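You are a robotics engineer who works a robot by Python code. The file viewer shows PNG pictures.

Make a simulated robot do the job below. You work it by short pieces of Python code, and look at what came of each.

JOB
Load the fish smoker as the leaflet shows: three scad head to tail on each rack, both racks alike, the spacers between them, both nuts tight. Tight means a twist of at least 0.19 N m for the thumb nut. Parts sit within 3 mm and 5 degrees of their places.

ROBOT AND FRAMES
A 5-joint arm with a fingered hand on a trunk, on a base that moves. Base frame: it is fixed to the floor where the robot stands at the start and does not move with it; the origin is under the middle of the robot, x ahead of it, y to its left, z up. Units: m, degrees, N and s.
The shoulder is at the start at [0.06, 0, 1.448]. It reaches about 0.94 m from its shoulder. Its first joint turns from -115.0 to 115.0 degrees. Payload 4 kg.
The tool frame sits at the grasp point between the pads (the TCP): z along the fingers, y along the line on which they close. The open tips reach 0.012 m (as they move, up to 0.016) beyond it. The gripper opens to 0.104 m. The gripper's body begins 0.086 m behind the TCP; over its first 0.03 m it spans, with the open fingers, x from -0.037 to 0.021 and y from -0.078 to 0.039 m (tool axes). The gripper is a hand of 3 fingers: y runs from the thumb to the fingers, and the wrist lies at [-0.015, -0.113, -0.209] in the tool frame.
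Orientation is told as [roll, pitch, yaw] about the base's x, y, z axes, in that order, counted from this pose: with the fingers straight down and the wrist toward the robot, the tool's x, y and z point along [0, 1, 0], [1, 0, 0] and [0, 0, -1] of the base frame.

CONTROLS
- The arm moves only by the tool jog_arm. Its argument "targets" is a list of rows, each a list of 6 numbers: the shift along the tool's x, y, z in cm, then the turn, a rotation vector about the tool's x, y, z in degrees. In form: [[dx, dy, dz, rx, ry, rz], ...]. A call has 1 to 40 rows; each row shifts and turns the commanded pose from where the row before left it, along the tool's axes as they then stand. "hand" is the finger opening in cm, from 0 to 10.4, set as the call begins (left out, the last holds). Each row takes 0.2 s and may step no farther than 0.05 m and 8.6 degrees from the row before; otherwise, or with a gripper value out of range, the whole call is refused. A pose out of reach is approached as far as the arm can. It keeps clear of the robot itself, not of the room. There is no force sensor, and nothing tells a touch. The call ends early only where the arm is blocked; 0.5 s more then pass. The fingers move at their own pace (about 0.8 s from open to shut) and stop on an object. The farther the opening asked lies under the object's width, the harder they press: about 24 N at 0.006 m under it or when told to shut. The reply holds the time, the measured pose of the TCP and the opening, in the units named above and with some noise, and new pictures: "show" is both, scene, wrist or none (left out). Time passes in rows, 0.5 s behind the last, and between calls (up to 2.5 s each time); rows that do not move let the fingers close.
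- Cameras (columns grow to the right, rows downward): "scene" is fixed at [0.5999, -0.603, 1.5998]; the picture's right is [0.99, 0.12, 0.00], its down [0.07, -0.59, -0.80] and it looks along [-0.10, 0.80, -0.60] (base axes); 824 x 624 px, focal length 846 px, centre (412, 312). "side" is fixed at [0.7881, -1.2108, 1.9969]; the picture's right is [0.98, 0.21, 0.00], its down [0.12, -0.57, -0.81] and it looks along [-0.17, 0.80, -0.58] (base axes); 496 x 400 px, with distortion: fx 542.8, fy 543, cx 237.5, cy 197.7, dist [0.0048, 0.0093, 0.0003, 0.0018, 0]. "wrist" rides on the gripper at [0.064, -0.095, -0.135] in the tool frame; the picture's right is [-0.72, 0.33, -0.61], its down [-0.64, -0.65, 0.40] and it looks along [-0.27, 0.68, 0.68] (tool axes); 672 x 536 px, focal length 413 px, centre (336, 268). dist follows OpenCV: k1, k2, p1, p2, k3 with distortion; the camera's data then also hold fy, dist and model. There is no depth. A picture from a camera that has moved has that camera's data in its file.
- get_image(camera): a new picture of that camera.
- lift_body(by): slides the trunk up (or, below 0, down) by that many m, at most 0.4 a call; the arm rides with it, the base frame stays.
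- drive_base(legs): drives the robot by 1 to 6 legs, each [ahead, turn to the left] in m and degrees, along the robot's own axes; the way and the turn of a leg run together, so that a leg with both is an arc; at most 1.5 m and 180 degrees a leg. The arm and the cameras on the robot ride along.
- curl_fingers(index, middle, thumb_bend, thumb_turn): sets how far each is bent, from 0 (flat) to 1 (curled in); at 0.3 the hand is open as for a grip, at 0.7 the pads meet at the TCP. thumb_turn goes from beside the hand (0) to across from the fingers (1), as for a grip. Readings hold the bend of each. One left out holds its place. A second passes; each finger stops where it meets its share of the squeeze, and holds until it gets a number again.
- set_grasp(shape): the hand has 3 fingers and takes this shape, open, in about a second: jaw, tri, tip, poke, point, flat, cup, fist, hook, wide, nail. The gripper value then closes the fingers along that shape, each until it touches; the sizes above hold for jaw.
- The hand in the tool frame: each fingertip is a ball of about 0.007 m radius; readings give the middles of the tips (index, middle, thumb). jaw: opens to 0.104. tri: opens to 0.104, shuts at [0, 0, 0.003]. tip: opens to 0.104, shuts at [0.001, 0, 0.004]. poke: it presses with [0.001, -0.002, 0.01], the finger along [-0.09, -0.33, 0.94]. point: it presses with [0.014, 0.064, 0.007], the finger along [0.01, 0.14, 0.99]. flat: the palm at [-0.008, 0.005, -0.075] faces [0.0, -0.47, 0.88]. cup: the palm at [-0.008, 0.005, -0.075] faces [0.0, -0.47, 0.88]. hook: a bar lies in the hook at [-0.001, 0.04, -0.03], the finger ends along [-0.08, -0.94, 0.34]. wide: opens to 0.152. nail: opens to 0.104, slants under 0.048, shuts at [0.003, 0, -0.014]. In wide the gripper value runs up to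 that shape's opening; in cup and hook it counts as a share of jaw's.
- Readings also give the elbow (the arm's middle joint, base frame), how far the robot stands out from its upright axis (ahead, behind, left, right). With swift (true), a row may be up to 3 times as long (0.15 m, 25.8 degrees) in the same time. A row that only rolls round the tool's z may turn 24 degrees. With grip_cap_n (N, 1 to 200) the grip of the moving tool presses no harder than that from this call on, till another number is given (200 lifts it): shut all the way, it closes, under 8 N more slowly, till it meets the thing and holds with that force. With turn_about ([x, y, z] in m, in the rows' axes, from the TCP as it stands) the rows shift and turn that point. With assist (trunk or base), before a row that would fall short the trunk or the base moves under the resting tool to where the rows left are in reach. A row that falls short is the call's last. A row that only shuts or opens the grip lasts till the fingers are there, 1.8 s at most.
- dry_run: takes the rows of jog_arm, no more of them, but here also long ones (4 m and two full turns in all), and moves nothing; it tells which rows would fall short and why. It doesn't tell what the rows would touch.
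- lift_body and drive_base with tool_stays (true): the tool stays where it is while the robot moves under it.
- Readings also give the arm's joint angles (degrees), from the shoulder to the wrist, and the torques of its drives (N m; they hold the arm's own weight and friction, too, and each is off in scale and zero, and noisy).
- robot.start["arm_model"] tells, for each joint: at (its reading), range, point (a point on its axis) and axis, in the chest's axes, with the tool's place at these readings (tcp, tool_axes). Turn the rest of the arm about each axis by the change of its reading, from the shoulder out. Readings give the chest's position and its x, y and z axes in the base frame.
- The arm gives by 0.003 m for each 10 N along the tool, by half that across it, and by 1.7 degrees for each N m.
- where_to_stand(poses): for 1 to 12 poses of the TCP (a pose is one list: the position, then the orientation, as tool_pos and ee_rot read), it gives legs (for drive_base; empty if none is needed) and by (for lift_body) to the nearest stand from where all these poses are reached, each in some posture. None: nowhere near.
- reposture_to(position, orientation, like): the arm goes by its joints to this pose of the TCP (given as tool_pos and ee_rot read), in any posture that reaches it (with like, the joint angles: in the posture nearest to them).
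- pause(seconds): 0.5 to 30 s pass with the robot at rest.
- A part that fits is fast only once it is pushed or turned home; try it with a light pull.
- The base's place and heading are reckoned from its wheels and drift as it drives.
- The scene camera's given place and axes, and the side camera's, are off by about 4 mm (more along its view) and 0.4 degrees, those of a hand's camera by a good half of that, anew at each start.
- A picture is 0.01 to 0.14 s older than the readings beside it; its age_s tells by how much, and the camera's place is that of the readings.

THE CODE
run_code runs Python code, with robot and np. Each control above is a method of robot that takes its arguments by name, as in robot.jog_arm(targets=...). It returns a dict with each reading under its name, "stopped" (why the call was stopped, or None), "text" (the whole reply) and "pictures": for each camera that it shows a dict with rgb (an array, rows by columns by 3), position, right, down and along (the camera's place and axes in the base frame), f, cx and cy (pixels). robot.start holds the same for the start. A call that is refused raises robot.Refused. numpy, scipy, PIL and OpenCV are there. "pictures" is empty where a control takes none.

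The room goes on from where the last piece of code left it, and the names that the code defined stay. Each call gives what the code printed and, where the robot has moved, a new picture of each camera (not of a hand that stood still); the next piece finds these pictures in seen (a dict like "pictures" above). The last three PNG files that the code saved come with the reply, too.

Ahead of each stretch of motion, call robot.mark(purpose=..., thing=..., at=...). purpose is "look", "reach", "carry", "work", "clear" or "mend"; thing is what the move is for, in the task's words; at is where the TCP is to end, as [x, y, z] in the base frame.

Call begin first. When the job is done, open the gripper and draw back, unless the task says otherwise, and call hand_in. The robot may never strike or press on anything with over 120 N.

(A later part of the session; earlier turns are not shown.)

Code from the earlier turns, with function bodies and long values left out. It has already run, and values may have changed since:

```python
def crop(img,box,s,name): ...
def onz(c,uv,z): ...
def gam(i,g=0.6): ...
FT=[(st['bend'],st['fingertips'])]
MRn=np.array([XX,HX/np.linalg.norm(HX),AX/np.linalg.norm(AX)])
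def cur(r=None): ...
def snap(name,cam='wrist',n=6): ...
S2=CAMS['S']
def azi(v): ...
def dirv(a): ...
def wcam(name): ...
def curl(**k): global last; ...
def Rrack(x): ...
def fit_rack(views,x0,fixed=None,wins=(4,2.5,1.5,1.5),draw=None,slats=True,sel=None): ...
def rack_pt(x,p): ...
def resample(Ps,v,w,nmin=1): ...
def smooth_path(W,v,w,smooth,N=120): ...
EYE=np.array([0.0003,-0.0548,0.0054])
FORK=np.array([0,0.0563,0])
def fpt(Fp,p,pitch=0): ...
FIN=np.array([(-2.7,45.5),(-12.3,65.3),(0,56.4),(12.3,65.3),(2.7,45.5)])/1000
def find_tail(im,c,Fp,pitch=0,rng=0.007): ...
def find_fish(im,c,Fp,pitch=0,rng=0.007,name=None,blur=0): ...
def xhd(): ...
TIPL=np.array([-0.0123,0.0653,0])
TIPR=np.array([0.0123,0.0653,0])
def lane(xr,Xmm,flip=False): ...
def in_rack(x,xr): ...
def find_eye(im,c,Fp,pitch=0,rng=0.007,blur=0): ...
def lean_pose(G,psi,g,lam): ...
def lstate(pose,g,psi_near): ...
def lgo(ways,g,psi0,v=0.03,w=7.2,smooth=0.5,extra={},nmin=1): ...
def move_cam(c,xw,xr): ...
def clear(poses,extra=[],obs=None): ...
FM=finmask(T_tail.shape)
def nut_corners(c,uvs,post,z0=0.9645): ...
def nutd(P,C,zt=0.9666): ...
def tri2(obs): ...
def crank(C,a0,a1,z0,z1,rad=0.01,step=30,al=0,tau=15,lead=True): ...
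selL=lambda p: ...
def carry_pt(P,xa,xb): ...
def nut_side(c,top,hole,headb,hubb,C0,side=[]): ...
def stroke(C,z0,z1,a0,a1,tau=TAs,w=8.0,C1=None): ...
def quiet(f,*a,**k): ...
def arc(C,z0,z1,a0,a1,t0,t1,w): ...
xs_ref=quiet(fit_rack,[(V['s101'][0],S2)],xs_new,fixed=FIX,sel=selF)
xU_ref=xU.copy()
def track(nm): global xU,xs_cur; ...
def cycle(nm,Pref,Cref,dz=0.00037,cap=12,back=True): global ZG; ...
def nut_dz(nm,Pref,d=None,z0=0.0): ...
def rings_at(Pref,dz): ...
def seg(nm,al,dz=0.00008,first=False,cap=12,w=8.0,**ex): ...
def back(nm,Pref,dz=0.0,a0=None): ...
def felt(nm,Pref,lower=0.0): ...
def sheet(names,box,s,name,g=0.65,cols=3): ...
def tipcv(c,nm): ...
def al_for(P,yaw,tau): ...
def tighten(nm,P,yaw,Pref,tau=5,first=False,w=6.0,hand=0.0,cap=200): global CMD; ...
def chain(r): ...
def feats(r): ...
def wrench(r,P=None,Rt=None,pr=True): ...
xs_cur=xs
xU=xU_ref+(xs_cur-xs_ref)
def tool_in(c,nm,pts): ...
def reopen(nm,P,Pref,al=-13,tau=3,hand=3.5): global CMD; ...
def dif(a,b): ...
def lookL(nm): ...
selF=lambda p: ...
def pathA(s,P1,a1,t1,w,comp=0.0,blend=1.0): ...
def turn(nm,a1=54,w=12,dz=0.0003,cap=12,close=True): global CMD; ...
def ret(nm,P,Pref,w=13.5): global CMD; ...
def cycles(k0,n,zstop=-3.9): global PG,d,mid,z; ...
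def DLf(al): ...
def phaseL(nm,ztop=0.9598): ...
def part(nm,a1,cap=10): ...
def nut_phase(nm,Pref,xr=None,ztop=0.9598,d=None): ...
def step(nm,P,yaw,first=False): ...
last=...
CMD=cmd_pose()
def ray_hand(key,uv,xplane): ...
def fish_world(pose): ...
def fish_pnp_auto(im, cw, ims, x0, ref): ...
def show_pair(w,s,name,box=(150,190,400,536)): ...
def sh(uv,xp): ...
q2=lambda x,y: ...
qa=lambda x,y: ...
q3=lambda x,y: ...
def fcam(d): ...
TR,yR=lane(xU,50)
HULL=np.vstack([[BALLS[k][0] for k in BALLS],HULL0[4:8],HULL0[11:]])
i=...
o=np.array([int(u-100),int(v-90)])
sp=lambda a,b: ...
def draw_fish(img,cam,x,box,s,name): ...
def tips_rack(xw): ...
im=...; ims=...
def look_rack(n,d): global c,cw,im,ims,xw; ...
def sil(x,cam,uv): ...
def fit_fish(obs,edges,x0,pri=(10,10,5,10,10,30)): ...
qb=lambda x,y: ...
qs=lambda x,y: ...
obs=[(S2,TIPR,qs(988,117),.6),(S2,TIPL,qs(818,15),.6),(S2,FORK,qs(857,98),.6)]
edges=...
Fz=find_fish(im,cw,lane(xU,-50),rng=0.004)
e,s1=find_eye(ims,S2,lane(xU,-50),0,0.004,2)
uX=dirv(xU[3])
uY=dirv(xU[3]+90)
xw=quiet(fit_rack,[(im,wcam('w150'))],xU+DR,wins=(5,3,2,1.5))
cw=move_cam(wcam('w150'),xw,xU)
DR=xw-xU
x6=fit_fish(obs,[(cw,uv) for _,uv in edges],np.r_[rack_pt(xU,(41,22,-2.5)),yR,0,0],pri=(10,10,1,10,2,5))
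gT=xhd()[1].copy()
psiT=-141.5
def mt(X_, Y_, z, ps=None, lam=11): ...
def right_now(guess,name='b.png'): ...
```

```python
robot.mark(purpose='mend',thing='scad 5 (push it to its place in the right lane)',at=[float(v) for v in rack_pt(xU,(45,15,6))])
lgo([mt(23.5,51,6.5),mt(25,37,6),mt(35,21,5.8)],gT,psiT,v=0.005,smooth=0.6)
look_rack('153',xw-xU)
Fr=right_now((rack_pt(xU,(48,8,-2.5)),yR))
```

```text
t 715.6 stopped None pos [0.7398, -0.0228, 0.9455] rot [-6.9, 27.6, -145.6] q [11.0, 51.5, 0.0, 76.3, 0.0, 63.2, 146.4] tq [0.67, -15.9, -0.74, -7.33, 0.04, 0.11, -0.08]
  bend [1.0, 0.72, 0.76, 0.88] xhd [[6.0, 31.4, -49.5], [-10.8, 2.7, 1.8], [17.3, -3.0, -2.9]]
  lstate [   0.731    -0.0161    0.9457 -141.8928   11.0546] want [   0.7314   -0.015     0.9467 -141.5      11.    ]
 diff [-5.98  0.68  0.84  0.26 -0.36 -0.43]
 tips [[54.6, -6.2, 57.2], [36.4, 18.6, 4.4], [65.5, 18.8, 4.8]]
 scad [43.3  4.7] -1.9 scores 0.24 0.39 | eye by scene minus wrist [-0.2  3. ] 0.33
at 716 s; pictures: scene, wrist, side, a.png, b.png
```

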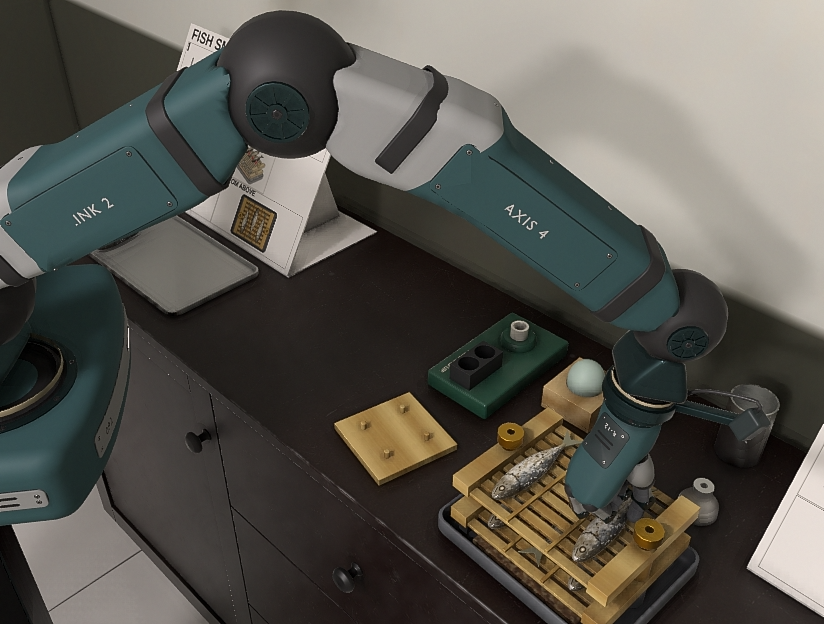

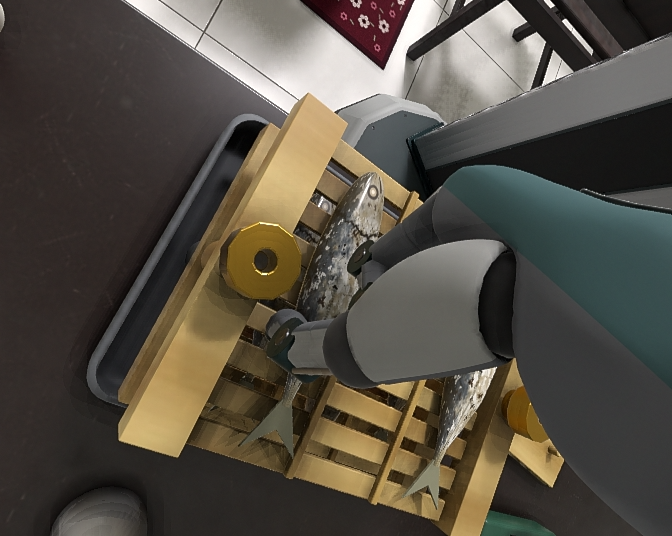

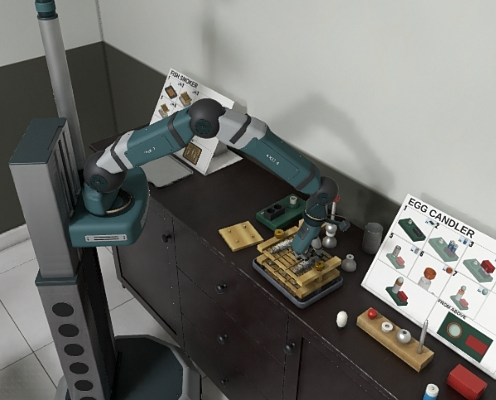

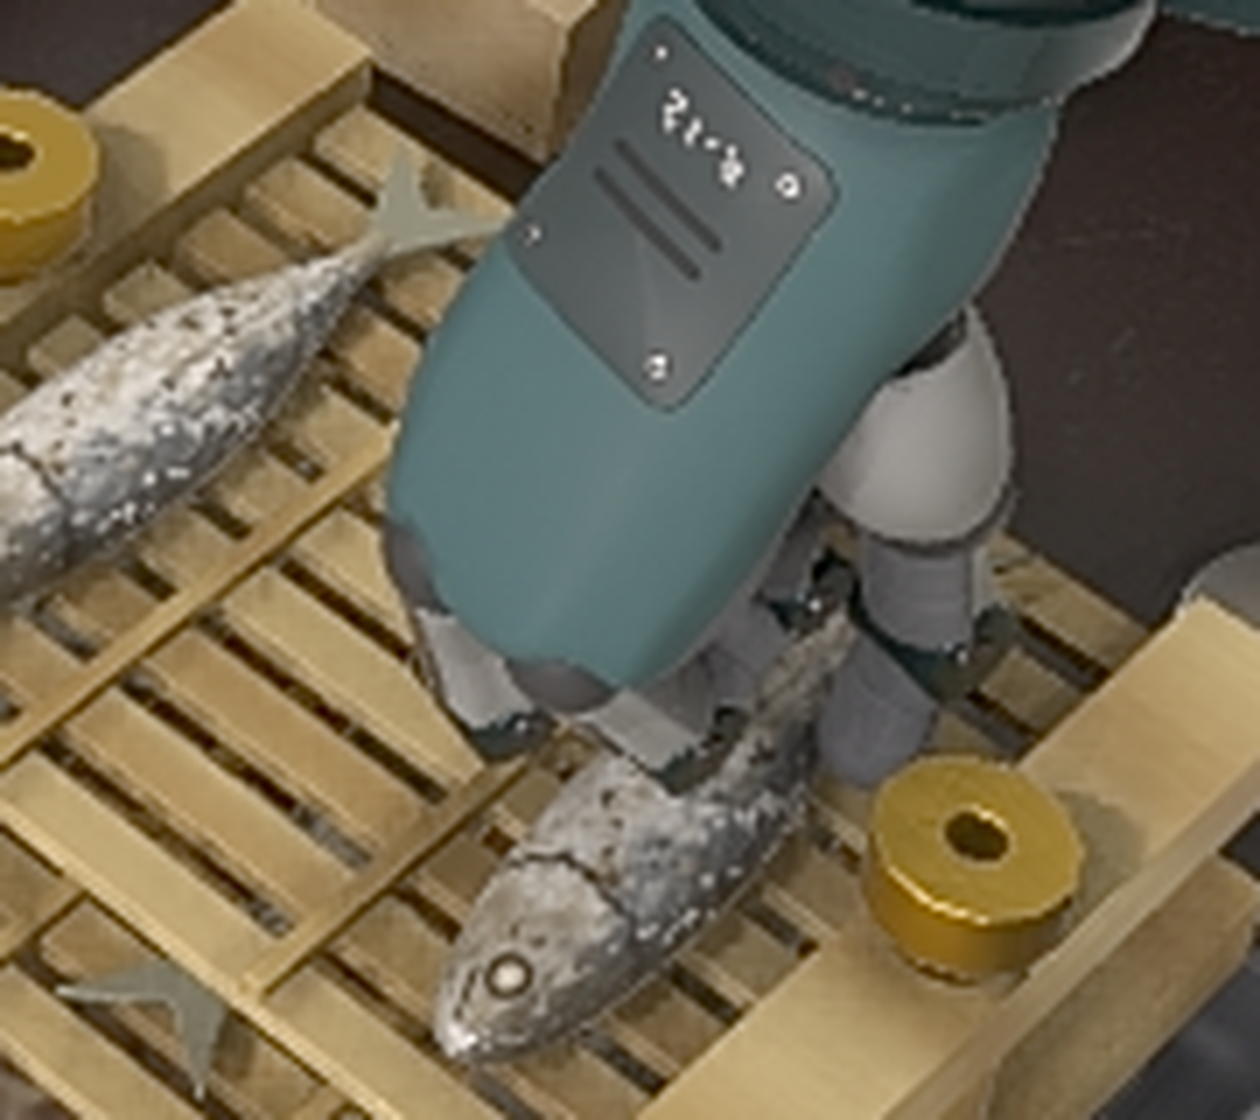

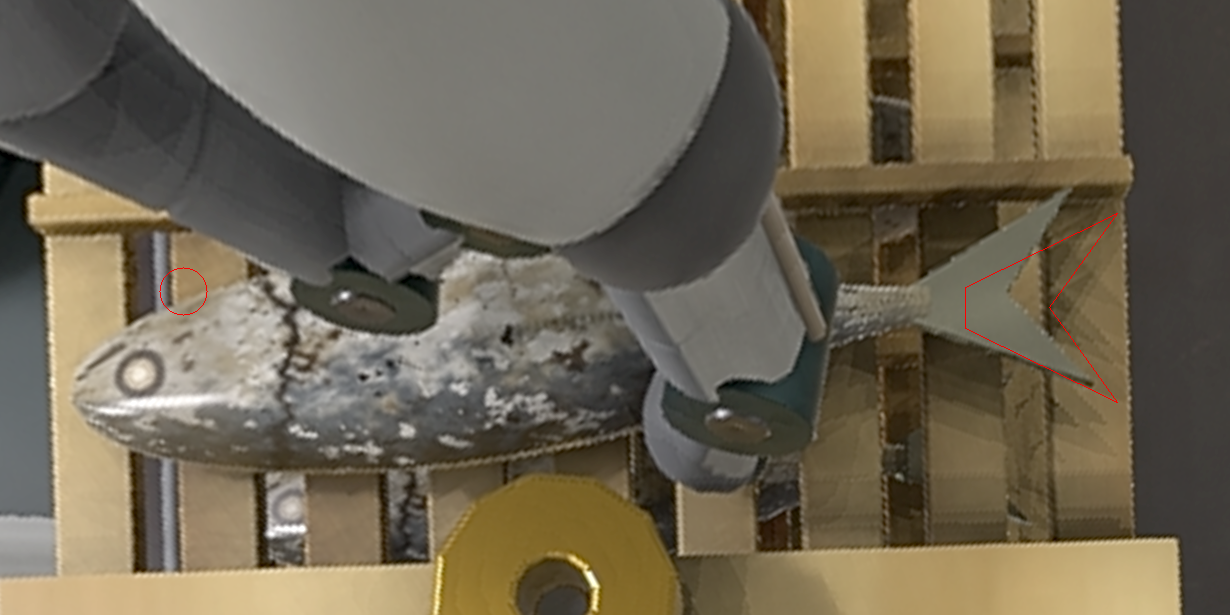

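```python
a=onz(cw,np.array([373.5,192.5]),TR[2]+0.0054); b=onz(cw,np.array([277,428.5]),TR[2]); yw=azi(b-a)
Fr=right_now((b-dirv(yw)*0.0563,yw)); print(track('153t'))
```

```text
scad [47.6 -0.9] 4.5 scores 0.76 0.91 | eye by scene minus wrist [-0.4  1.1] 0.72
[-1.75 -9.   -4.05]
at 716 s; pictures: b.png
```

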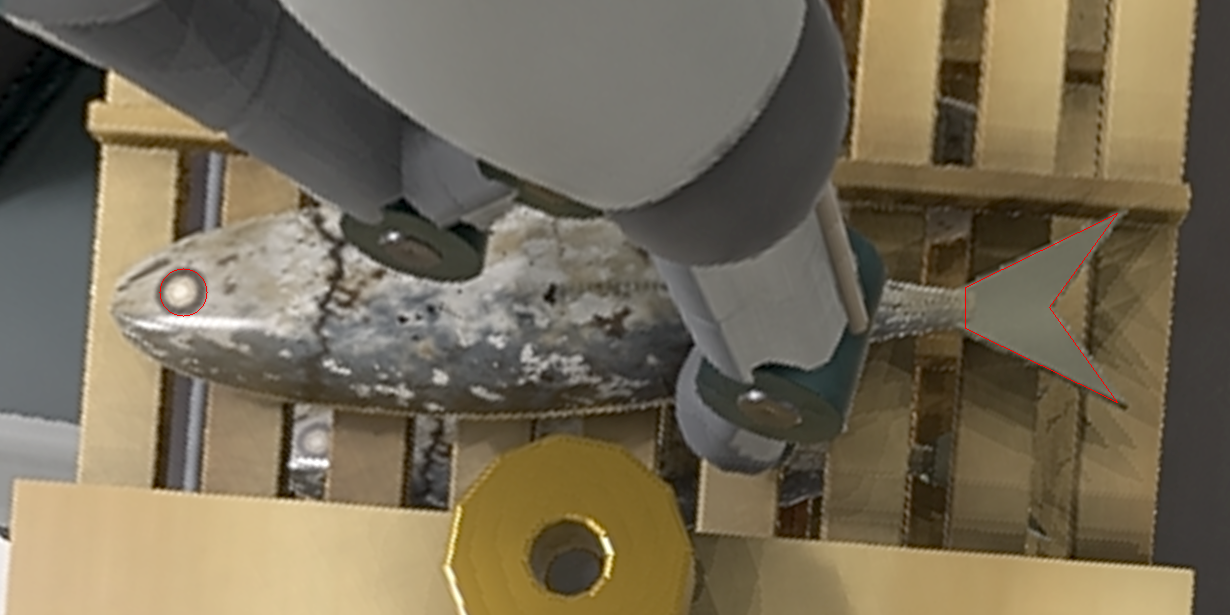

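```python
s=lstate(CMD,gT,psiT); t=s.copy(); t[:3]+=0.0036*uX+0.0008*uY; t[3]-=4.0; psiT=t[3]
lgo([t],gT,psiT,v=0.0015,w=1.5)
look_rack('154',xw-xU)
Fr=right_now((rack_pt(xU,(49.5,-0.5,-2.5)),yR+1))
```

```text
t 716.7 stopped None pos [0.7425, -0.0233, 0.9454] rot [-6.2, 27.2, -148.6] q [11.0, 51.8, 0.0, 75.6, 0.0, 63.6, 150.1] tq [0.43, -15.68, -0.89, -7.48, 0.05, 0.18, -0.04]
  bend [1.0, 0.72, 0.81, 0.88] xhd [[6.0, 31.4, -49.5], [-9.7, 2.6, 2.8], [16.4, 0.1, 0.5]]
  lstate [   0.7341   -0.0161    0.9455 -145.2911   11.1122] want [   0.7346   -0.0167    0.9467 -145.5      11.    ]
 diff [-6.07  0.81 -0.16  0.12 -0.47  0.3 ]
 tips [[55.4, -4.1, 58.3], [39.9, 20.0, 3.7], [65.9, 15.7, 2.9]]
 scad [48.9 -3.6] -0.4 scores 0.79 0.92 | eye by scene minus wrist [0.6 2.2] 0.74
at 717 s; pictures: scene, wrist, side, a.png, b.png
```

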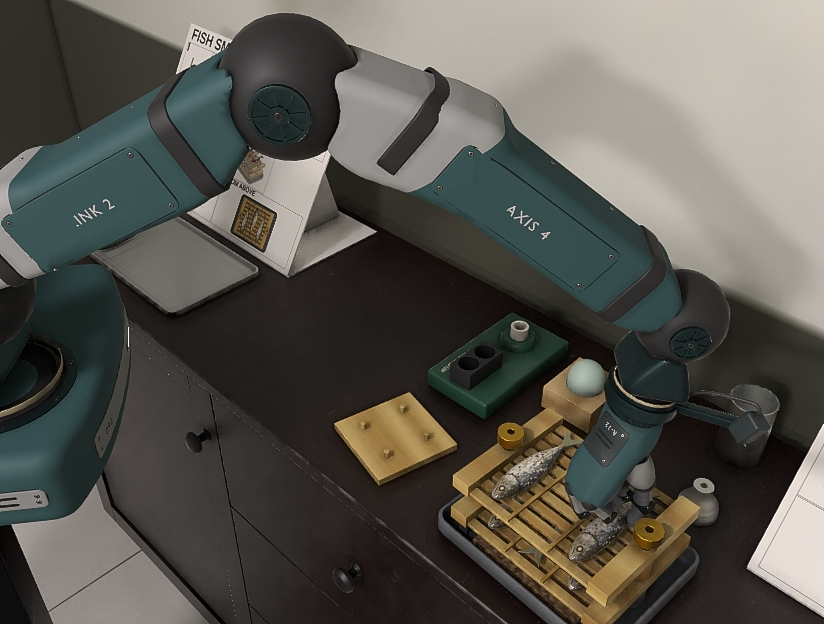

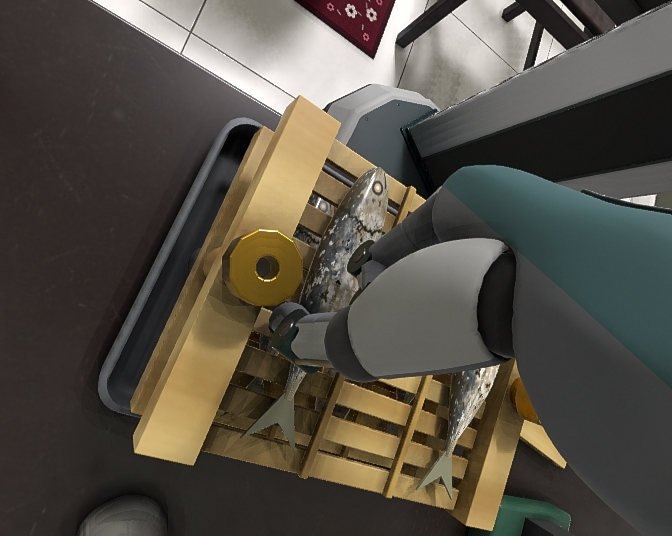

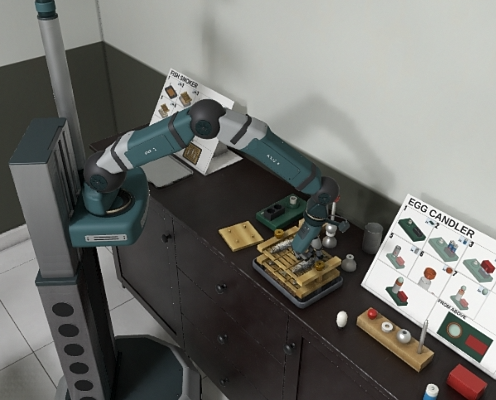

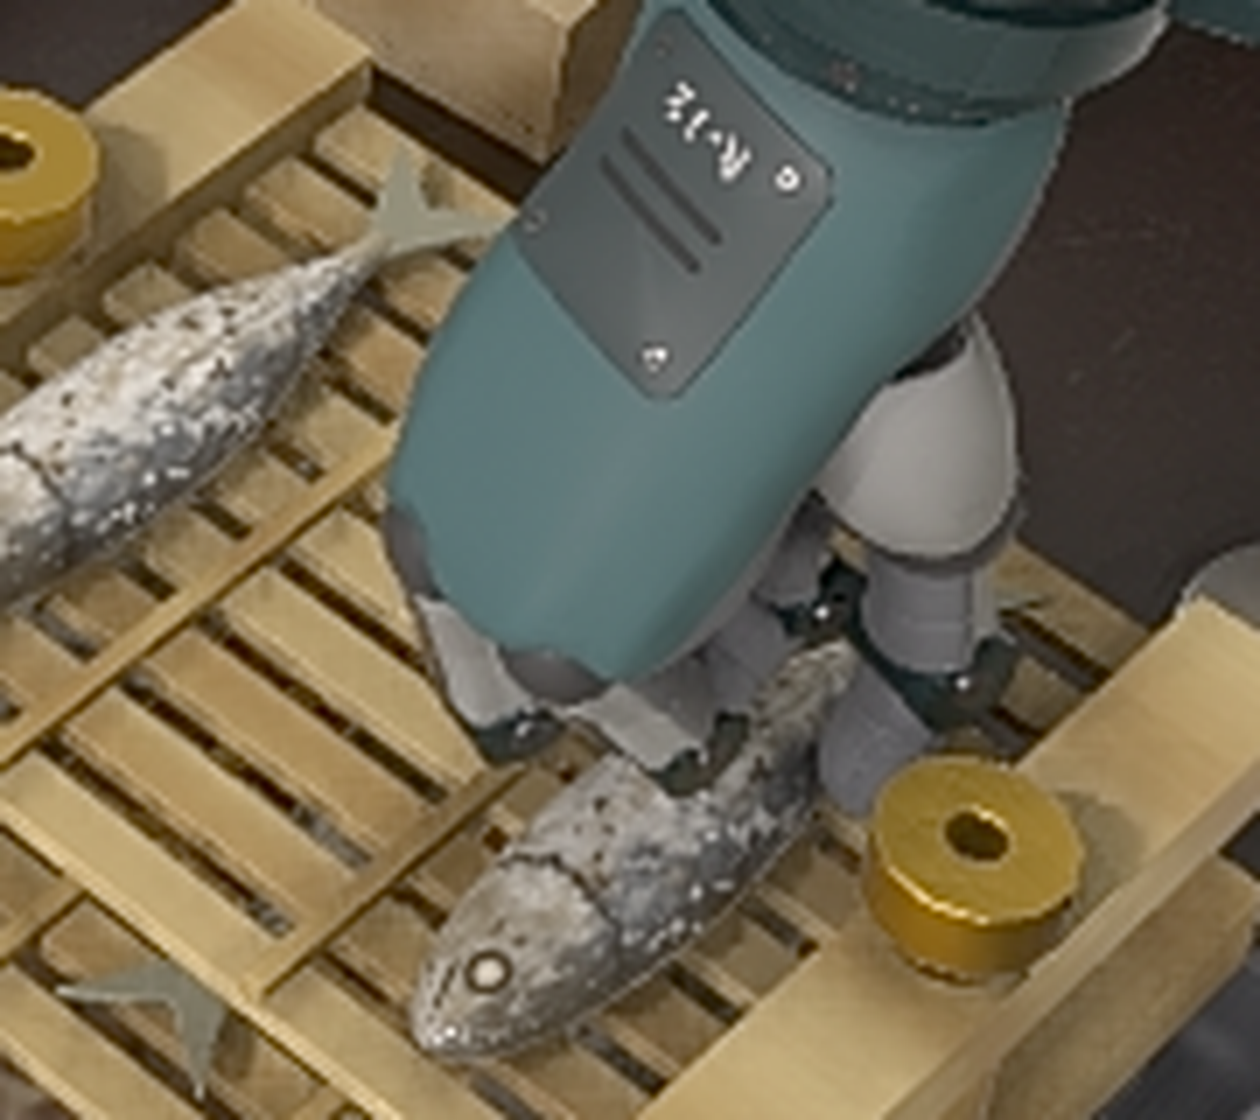

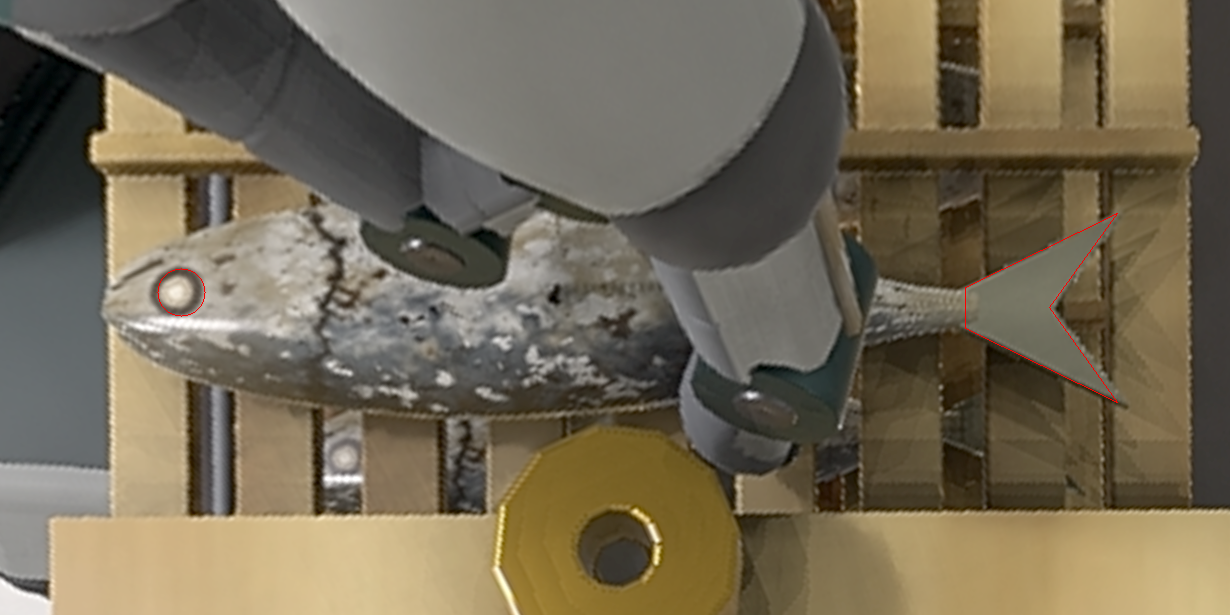

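```python
import inspect, linecache
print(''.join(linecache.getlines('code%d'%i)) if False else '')
ks=sorted([int(k[4:]) for k in linecache.cache.keys() if k.startswith('code') and k[4:].isdigit()])
print(ks[-5:])
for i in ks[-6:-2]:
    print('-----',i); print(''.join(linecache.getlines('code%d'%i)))
im,c=snap('wz0'); ims,_=snap('sz0','scene',8); imd,_=snap('dz0','side',8)
from PIL import Image
Image.fromarray(np.clip(gam(im,.7),0,255).astype('uint8')).resize((1344,1072),Image.BICUBIC).save('b.png')
crop(gam(ims,.7),(o[0],o[1],o[0]+180,o[1]+160),7,'a.png')
Image.fromarray(np.clip(gam(ims,.7),0,255).astype('uint8')).save('c.png')
```

```text
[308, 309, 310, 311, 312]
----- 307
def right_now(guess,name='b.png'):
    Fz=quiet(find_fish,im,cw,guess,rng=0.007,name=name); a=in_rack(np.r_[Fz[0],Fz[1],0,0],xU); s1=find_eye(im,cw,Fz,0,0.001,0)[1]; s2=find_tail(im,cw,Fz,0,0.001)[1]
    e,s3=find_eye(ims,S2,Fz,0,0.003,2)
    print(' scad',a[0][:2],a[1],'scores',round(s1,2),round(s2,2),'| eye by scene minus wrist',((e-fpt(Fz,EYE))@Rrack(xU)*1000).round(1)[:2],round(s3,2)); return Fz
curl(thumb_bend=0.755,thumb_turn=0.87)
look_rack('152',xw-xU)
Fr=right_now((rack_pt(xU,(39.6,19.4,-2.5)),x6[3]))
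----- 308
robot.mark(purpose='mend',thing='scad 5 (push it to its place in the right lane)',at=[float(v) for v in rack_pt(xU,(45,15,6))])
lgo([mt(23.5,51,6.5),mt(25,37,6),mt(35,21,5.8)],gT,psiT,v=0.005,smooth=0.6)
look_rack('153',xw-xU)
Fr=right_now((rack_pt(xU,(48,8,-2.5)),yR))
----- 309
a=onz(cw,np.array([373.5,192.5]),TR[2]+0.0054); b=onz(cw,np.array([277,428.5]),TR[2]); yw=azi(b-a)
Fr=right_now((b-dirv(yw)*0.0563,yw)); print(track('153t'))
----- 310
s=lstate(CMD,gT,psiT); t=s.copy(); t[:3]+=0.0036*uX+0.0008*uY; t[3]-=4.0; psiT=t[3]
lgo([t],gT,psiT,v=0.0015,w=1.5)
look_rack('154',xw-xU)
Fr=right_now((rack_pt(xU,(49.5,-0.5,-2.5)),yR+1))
at 717 s; pictures: b.png, a.png, c.png
```

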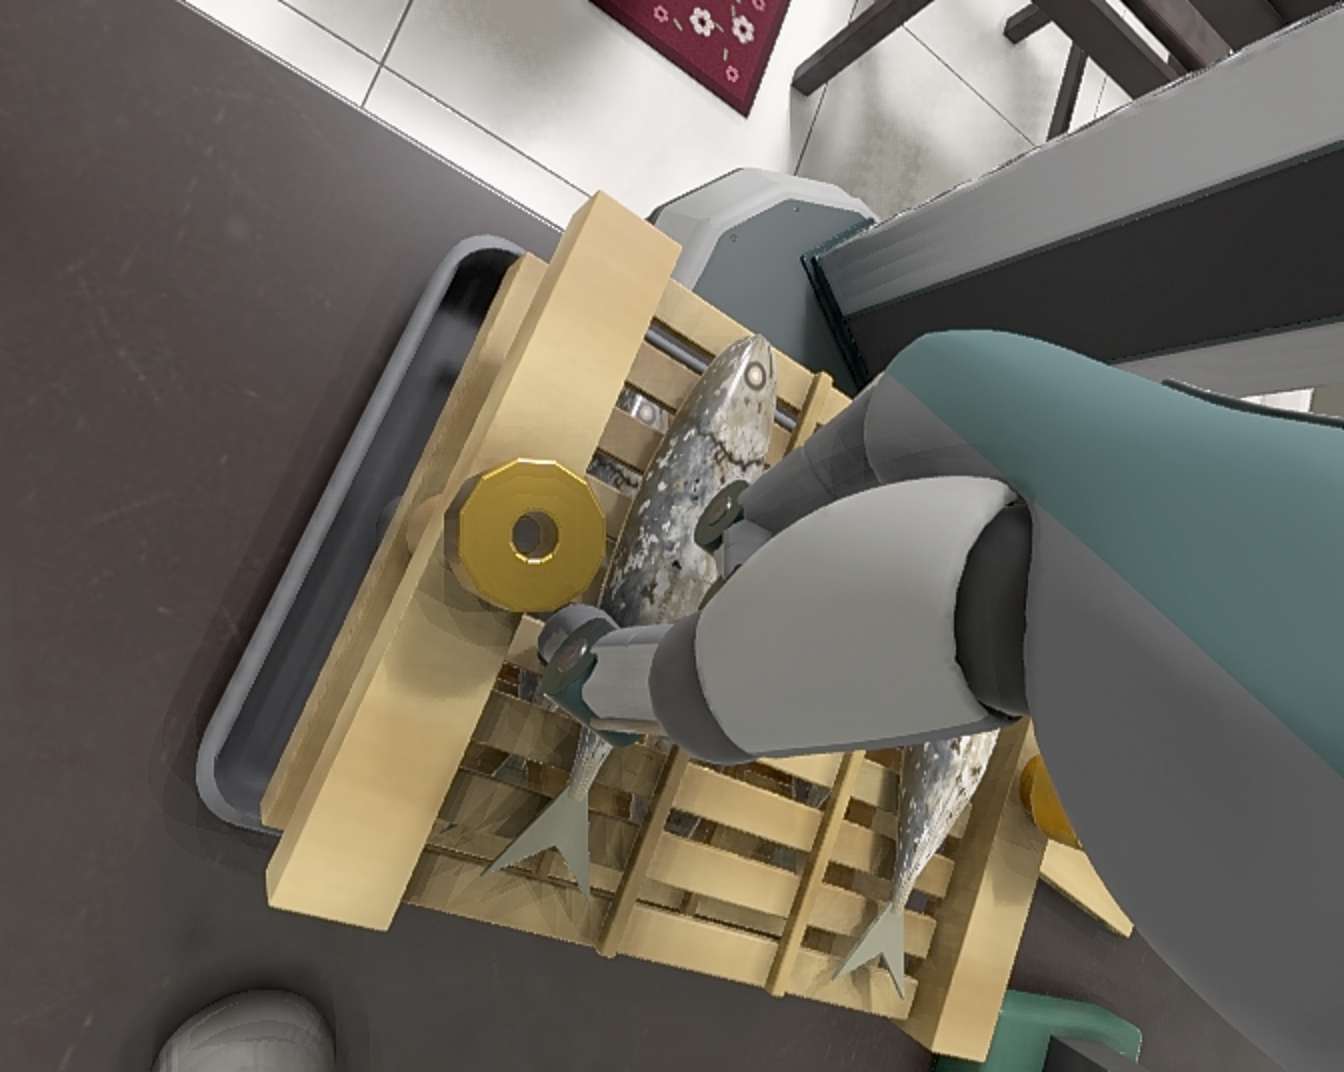

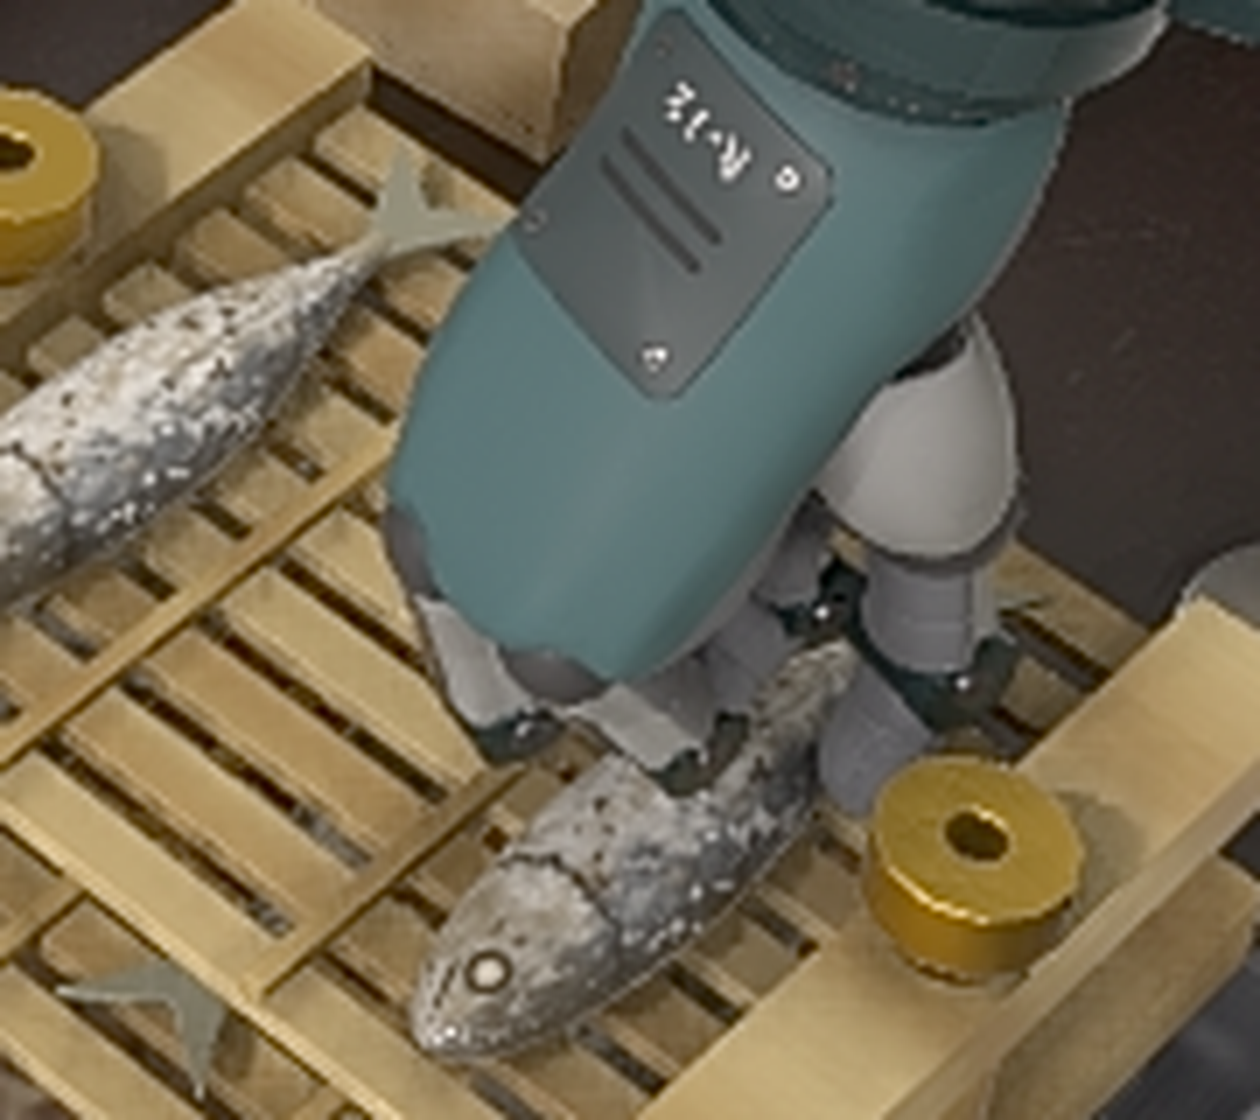

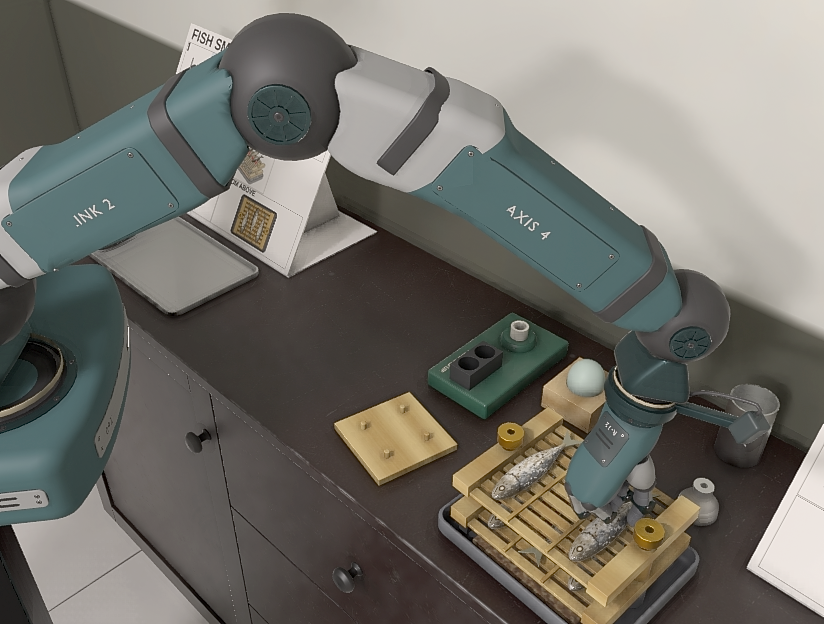

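```python
p,R=cur(); Hw=p+HULL@(R@MRn.T).T; Hr=(Hw-xw[:3])@Rrack(xw)*1000
print(HULL.shape); idx=np.argsort(Hr[:,2])[:25]; print(Hr[idx].round(1).tolist())
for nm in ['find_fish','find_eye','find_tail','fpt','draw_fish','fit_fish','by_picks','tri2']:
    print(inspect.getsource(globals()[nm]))
print(type(FM), getattr(FM,'shape',None)); print(EYE,FIN)
print(last['joints'] if 'joints' in last else last.keys())
print(xU,xw,xs_cur,xs_ref,xU_ref)
```

```text
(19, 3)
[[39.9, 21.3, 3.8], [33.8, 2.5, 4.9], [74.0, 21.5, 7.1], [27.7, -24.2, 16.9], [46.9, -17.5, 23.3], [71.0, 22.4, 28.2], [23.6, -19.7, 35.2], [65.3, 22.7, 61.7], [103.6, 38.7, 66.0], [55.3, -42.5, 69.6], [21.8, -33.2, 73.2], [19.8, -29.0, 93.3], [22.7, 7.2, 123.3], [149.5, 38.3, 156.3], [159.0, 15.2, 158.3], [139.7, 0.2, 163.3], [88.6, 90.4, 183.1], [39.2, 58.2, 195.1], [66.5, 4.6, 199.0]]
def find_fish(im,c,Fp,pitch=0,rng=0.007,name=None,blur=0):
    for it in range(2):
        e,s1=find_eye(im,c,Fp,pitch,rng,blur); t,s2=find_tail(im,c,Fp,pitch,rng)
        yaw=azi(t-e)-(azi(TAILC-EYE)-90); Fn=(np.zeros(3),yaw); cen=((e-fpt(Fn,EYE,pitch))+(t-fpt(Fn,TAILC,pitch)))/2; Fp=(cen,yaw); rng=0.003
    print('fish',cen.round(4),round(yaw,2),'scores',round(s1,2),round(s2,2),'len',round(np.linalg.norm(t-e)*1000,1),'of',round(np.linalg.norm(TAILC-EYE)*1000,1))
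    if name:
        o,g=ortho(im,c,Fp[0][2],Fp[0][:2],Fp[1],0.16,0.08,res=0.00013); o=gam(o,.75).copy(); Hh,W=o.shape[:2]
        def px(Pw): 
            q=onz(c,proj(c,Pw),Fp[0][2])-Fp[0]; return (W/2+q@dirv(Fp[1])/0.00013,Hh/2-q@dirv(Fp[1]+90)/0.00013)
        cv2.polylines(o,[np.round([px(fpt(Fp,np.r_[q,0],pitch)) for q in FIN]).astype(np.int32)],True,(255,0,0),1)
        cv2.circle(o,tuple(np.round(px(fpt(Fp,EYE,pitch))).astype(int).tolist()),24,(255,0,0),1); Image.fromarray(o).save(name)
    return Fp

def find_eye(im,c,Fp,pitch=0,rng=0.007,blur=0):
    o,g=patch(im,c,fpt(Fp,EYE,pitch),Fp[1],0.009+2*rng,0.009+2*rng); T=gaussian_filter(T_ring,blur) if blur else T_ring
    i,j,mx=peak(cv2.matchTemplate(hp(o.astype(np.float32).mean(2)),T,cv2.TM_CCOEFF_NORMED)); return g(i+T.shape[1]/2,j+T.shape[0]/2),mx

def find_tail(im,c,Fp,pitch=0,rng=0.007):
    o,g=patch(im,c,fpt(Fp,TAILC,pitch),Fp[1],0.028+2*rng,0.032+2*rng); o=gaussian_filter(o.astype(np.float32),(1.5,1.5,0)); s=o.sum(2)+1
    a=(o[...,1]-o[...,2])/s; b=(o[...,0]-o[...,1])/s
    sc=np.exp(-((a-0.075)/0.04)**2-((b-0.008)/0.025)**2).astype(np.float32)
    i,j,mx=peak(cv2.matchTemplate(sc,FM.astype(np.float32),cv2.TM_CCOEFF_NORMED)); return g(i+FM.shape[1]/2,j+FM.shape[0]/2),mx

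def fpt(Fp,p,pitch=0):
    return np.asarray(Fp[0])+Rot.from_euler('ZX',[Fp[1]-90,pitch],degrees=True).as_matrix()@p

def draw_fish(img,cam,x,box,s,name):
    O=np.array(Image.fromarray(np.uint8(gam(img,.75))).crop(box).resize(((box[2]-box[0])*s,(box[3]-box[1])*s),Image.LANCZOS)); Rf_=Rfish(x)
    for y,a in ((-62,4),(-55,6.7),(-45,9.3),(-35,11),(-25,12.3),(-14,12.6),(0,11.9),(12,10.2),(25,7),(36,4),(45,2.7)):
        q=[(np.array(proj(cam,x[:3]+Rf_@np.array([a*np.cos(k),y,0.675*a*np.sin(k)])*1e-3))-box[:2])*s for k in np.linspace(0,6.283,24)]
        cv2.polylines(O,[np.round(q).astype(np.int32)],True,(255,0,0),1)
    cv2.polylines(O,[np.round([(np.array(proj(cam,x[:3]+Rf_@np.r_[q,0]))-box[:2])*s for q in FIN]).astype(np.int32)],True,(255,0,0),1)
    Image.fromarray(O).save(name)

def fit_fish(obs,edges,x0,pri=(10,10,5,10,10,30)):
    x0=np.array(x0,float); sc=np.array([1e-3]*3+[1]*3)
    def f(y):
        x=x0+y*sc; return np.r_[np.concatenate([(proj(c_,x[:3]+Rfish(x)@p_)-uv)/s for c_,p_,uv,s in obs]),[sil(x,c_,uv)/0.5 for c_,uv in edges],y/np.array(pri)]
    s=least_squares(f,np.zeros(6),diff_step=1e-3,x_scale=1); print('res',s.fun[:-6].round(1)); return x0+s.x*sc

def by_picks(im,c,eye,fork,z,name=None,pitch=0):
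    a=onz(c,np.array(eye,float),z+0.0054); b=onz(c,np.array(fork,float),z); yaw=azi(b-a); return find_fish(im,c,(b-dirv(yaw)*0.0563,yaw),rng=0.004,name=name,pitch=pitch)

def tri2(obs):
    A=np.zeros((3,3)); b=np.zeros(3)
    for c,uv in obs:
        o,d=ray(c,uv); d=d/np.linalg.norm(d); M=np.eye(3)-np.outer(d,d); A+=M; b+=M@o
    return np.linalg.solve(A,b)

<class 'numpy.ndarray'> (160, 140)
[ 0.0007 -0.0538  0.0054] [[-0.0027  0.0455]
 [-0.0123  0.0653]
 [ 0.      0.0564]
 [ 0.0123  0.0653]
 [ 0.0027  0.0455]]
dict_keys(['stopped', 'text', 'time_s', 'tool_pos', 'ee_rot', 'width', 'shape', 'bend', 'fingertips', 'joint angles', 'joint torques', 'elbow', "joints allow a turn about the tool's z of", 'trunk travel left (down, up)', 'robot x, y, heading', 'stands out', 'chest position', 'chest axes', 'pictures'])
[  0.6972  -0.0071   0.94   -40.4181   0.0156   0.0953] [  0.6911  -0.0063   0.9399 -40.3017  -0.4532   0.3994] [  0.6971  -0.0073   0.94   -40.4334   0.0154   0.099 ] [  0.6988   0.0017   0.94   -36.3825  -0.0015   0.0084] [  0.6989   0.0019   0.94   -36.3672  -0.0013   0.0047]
at 717 s; pictures: none, as the robot has not moved
```

```python
seen_=set()
for b,f in FT:
    k=tuple(np.round([b['thumb_bend'],b['thumb_turn']] if isinstance(b,dict) else b[2:],2))
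    if k in seen_: continue
    seen_.add(k)
rows=[]
for b,f in FT:
    k=[b['thumb_bend'],b['thumb_turn']] if isinstance(b,dict) else list(b[2:])
    rows.append(np.r_[k,(1000*np.array(f)@MRn.T)[2]])
rows=np.array(rows); rows=rows[np.lexsort((rows[:,1],rows[:,0]))]
pr=None
for r_ in rows:
    if pr is None or np.abs(r_[:2]-pr[:2]).max()>0.02: print(r_.round(2)); pr=r_
print(last['bend'],last['joint angles'])
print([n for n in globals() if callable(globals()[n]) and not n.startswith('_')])
```

```text
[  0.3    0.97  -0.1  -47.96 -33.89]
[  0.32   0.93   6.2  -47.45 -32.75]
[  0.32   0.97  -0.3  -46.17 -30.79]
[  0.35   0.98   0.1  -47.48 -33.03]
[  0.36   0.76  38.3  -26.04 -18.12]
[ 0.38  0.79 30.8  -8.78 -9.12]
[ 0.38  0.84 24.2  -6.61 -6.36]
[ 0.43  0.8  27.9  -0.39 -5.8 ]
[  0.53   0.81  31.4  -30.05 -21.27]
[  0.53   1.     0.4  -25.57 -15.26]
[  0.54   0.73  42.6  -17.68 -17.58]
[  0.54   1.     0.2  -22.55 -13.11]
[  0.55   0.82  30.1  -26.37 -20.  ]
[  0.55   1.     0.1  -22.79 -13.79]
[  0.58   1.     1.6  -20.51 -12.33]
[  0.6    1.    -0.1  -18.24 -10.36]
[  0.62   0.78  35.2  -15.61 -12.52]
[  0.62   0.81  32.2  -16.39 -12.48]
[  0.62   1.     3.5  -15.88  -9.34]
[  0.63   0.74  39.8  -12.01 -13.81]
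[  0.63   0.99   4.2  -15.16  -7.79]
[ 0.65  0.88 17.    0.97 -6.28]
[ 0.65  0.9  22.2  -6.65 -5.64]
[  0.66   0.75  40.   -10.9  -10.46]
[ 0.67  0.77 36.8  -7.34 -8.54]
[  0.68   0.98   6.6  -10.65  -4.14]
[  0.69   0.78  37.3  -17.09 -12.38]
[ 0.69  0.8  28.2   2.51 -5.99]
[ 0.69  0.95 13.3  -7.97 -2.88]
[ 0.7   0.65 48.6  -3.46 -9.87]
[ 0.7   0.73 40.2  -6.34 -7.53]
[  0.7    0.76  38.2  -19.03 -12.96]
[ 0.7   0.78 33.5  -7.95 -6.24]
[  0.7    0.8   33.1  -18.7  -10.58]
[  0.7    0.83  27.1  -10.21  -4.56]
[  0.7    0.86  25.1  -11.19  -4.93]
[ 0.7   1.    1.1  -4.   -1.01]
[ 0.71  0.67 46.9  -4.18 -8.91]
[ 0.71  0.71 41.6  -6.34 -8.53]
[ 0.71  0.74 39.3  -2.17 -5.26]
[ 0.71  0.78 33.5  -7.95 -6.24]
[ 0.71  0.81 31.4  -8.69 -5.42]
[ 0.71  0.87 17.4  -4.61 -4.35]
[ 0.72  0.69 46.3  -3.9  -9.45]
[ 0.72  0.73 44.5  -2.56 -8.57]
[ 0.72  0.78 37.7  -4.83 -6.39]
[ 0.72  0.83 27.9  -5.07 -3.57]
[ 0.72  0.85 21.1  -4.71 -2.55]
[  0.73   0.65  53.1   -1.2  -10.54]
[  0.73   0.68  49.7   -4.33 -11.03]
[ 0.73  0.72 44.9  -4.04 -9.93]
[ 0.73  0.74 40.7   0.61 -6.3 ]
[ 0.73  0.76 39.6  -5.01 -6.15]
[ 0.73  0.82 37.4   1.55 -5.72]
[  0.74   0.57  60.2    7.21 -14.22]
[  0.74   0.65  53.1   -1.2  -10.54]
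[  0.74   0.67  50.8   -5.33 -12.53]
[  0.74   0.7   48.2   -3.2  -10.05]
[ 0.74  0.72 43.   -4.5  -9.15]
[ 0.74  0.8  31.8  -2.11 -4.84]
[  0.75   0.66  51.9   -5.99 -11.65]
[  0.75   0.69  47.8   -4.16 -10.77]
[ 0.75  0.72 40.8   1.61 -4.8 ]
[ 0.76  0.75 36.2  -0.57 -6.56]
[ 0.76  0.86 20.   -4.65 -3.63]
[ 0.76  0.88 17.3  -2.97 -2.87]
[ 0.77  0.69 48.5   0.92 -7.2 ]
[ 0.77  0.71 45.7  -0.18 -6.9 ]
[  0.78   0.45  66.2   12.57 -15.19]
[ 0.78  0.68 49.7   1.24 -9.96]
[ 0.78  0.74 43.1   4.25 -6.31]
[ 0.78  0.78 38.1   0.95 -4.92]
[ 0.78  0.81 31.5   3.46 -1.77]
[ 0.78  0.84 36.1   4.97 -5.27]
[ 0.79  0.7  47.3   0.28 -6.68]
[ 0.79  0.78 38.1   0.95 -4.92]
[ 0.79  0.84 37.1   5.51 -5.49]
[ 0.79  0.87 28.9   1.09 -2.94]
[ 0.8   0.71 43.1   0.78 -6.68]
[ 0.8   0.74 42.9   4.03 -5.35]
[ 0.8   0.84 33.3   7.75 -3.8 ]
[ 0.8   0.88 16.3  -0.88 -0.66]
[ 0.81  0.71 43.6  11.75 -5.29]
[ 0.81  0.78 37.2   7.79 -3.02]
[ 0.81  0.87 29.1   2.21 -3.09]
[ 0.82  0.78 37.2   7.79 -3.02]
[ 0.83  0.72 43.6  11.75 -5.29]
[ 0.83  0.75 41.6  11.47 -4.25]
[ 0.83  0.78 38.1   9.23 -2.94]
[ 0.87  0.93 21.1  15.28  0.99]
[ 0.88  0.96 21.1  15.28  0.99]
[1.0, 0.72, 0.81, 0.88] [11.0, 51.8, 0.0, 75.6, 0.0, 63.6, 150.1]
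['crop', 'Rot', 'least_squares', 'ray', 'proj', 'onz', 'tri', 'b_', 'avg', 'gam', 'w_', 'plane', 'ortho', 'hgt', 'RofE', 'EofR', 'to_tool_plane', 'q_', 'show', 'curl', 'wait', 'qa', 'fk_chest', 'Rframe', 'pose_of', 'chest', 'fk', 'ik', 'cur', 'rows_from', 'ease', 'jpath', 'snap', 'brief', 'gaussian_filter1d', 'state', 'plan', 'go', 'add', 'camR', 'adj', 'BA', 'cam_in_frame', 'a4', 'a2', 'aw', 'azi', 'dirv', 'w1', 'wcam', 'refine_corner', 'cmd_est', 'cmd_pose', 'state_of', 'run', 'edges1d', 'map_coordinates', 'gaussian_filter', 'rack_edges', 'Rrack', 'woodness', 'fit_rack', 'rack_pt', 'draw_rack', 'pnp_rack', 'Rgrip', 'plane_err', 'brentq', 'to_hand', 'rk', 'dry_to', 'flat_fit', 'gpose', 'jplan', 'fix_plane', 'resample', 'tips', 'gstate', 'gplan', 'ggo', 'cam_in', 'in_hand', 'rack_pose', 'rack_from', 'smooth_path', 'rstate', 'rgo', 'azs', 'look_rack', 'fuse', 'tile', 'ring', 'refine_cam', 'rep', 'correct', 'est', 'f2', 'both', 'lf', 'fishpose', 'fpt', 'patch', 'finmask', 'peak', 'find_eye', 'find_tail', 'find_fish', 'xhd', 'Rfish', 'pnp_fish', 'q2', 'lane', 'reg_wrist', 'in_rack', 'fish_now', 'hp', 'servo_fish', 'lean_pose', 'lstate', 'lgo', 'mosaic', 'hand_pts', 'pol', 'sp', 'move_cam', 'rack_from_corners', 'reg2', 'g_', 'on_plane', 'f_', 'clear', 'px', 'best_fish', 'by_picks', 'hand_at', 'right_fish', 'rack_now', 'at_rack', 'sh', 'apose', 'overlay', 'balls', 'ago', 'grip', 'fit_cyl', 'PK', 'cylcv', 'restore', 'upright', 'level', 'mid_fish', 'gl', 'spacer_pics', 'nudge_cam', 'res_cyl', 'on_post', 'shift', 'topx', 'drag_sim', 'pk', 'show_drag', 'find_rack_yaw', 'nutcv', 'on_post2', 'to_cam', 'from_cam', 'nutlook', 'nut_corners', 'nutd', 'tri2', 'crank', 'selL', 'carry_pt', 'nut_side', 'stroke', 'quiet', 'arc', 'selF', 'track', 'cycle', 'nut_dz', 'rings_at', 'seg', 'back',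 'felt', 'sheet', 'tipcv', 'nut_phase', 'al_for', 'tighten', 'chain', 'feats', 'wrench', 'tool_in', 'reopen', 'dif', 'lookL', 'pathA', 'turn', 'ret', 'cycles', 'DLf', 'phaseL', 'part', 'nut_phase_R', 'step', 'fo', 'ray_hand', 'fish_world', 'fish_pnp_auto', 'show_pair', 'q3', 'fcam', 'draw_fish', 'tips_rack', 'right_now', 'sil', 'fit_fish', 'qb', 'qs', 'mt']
at 717 s; pictures: none, as the robot has not moved
```

```python
robot.mark(purpose='mend',thing='scad 5 (push it 3 mm back by its nose)',at=[float(v) for v in rack_pt(xU,(52,-80,14))])
ways=[mt(38.5,21,14),mt(38,16,30),mt(41,-15,33),mt(48,-58,27),mt(52,-81,14)]
D=smooth_path([lstate(CMD,gT,psiT)]+ways,0.012,7.2,0.5,N=200); poses=resample([lean_pose(a[:3],a[3],gT,a[4]) for a in D],0.012,7.2,1)
th=xhd()[2]
print(len(poses),clear(poses,[th[None]]))
```

```text
11 {'leaf': (np.float64(657.8), 0), 'rod': (np.float64(176.9), 0), 'posts': (np.float64(13.2), 0)}
at 717 s; pictures: none, as the robot has not moved
```

```python
lgo(ways,gT,psiT,v=0.012)
curl(thumb_bend=0.53,thumb_turn=0.78)
print(track('155t'))
look_rack('155',np.r_[-0.006,0.0005,0,0,0,0])
Fr=right_now((rack_pt(xU,(49,-3,-2.5)),xU[3]+90))
Image.fromarray(np.clip(gam(im,.7),0,255).astype('uint8')).resize((1344,1072),Image.BICUBIC).save('c.png')
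```

```text
t 719.4 stopped None pos [0.6883, -0.1103, 0.953] rot [-8.0, 28.2, -149.7] q [20.6, 43.0, 0.0, 91.5, 0.0, 56.4, 140.6] tq [0.16, -14.32, -0.57, -6.41, 0.0, 0.11, 0.01]
  bend [1.0, 0.72, 0.78, 0.88] xhd [[6.0, 31.4, -49.5], [-10.7, 1.8, 2.1], [16.4, 3.6, -1.1]]
  lstate [   0.68     -0.1031    0.9533 -145.3673   11.0747] want [   0.6788   -0.1022    0.9537 -145.5      11.    ]
curl {'thumb_bend': 0.53, 'thumb_turn': 0.78} 
 720.7 [1.0, 0.72, 0.42, 0.8] [[6.0, 31.4, -49.5], [-10.7, 1.8, 2.1], [29.1, -10.2, -10.9]] 0.0458 None
[-1.82 -9.16 -3.99]
 diff [-6.37  0.29  1.39  0.13 -0.27  0.63]
 tips [[70.4, -106.0, 65.0], [53.6, -79.4, 11.9], [96.7, -77.1, 17.9]]
 scad [43.9  0.5] 5.1 scores 0.15 0.0 | eye by scene minus wrist [ 0.6 -2.5] 0.28
at 721 s; pictures: scene, wrist, side, a.png, b.png, c.png
```

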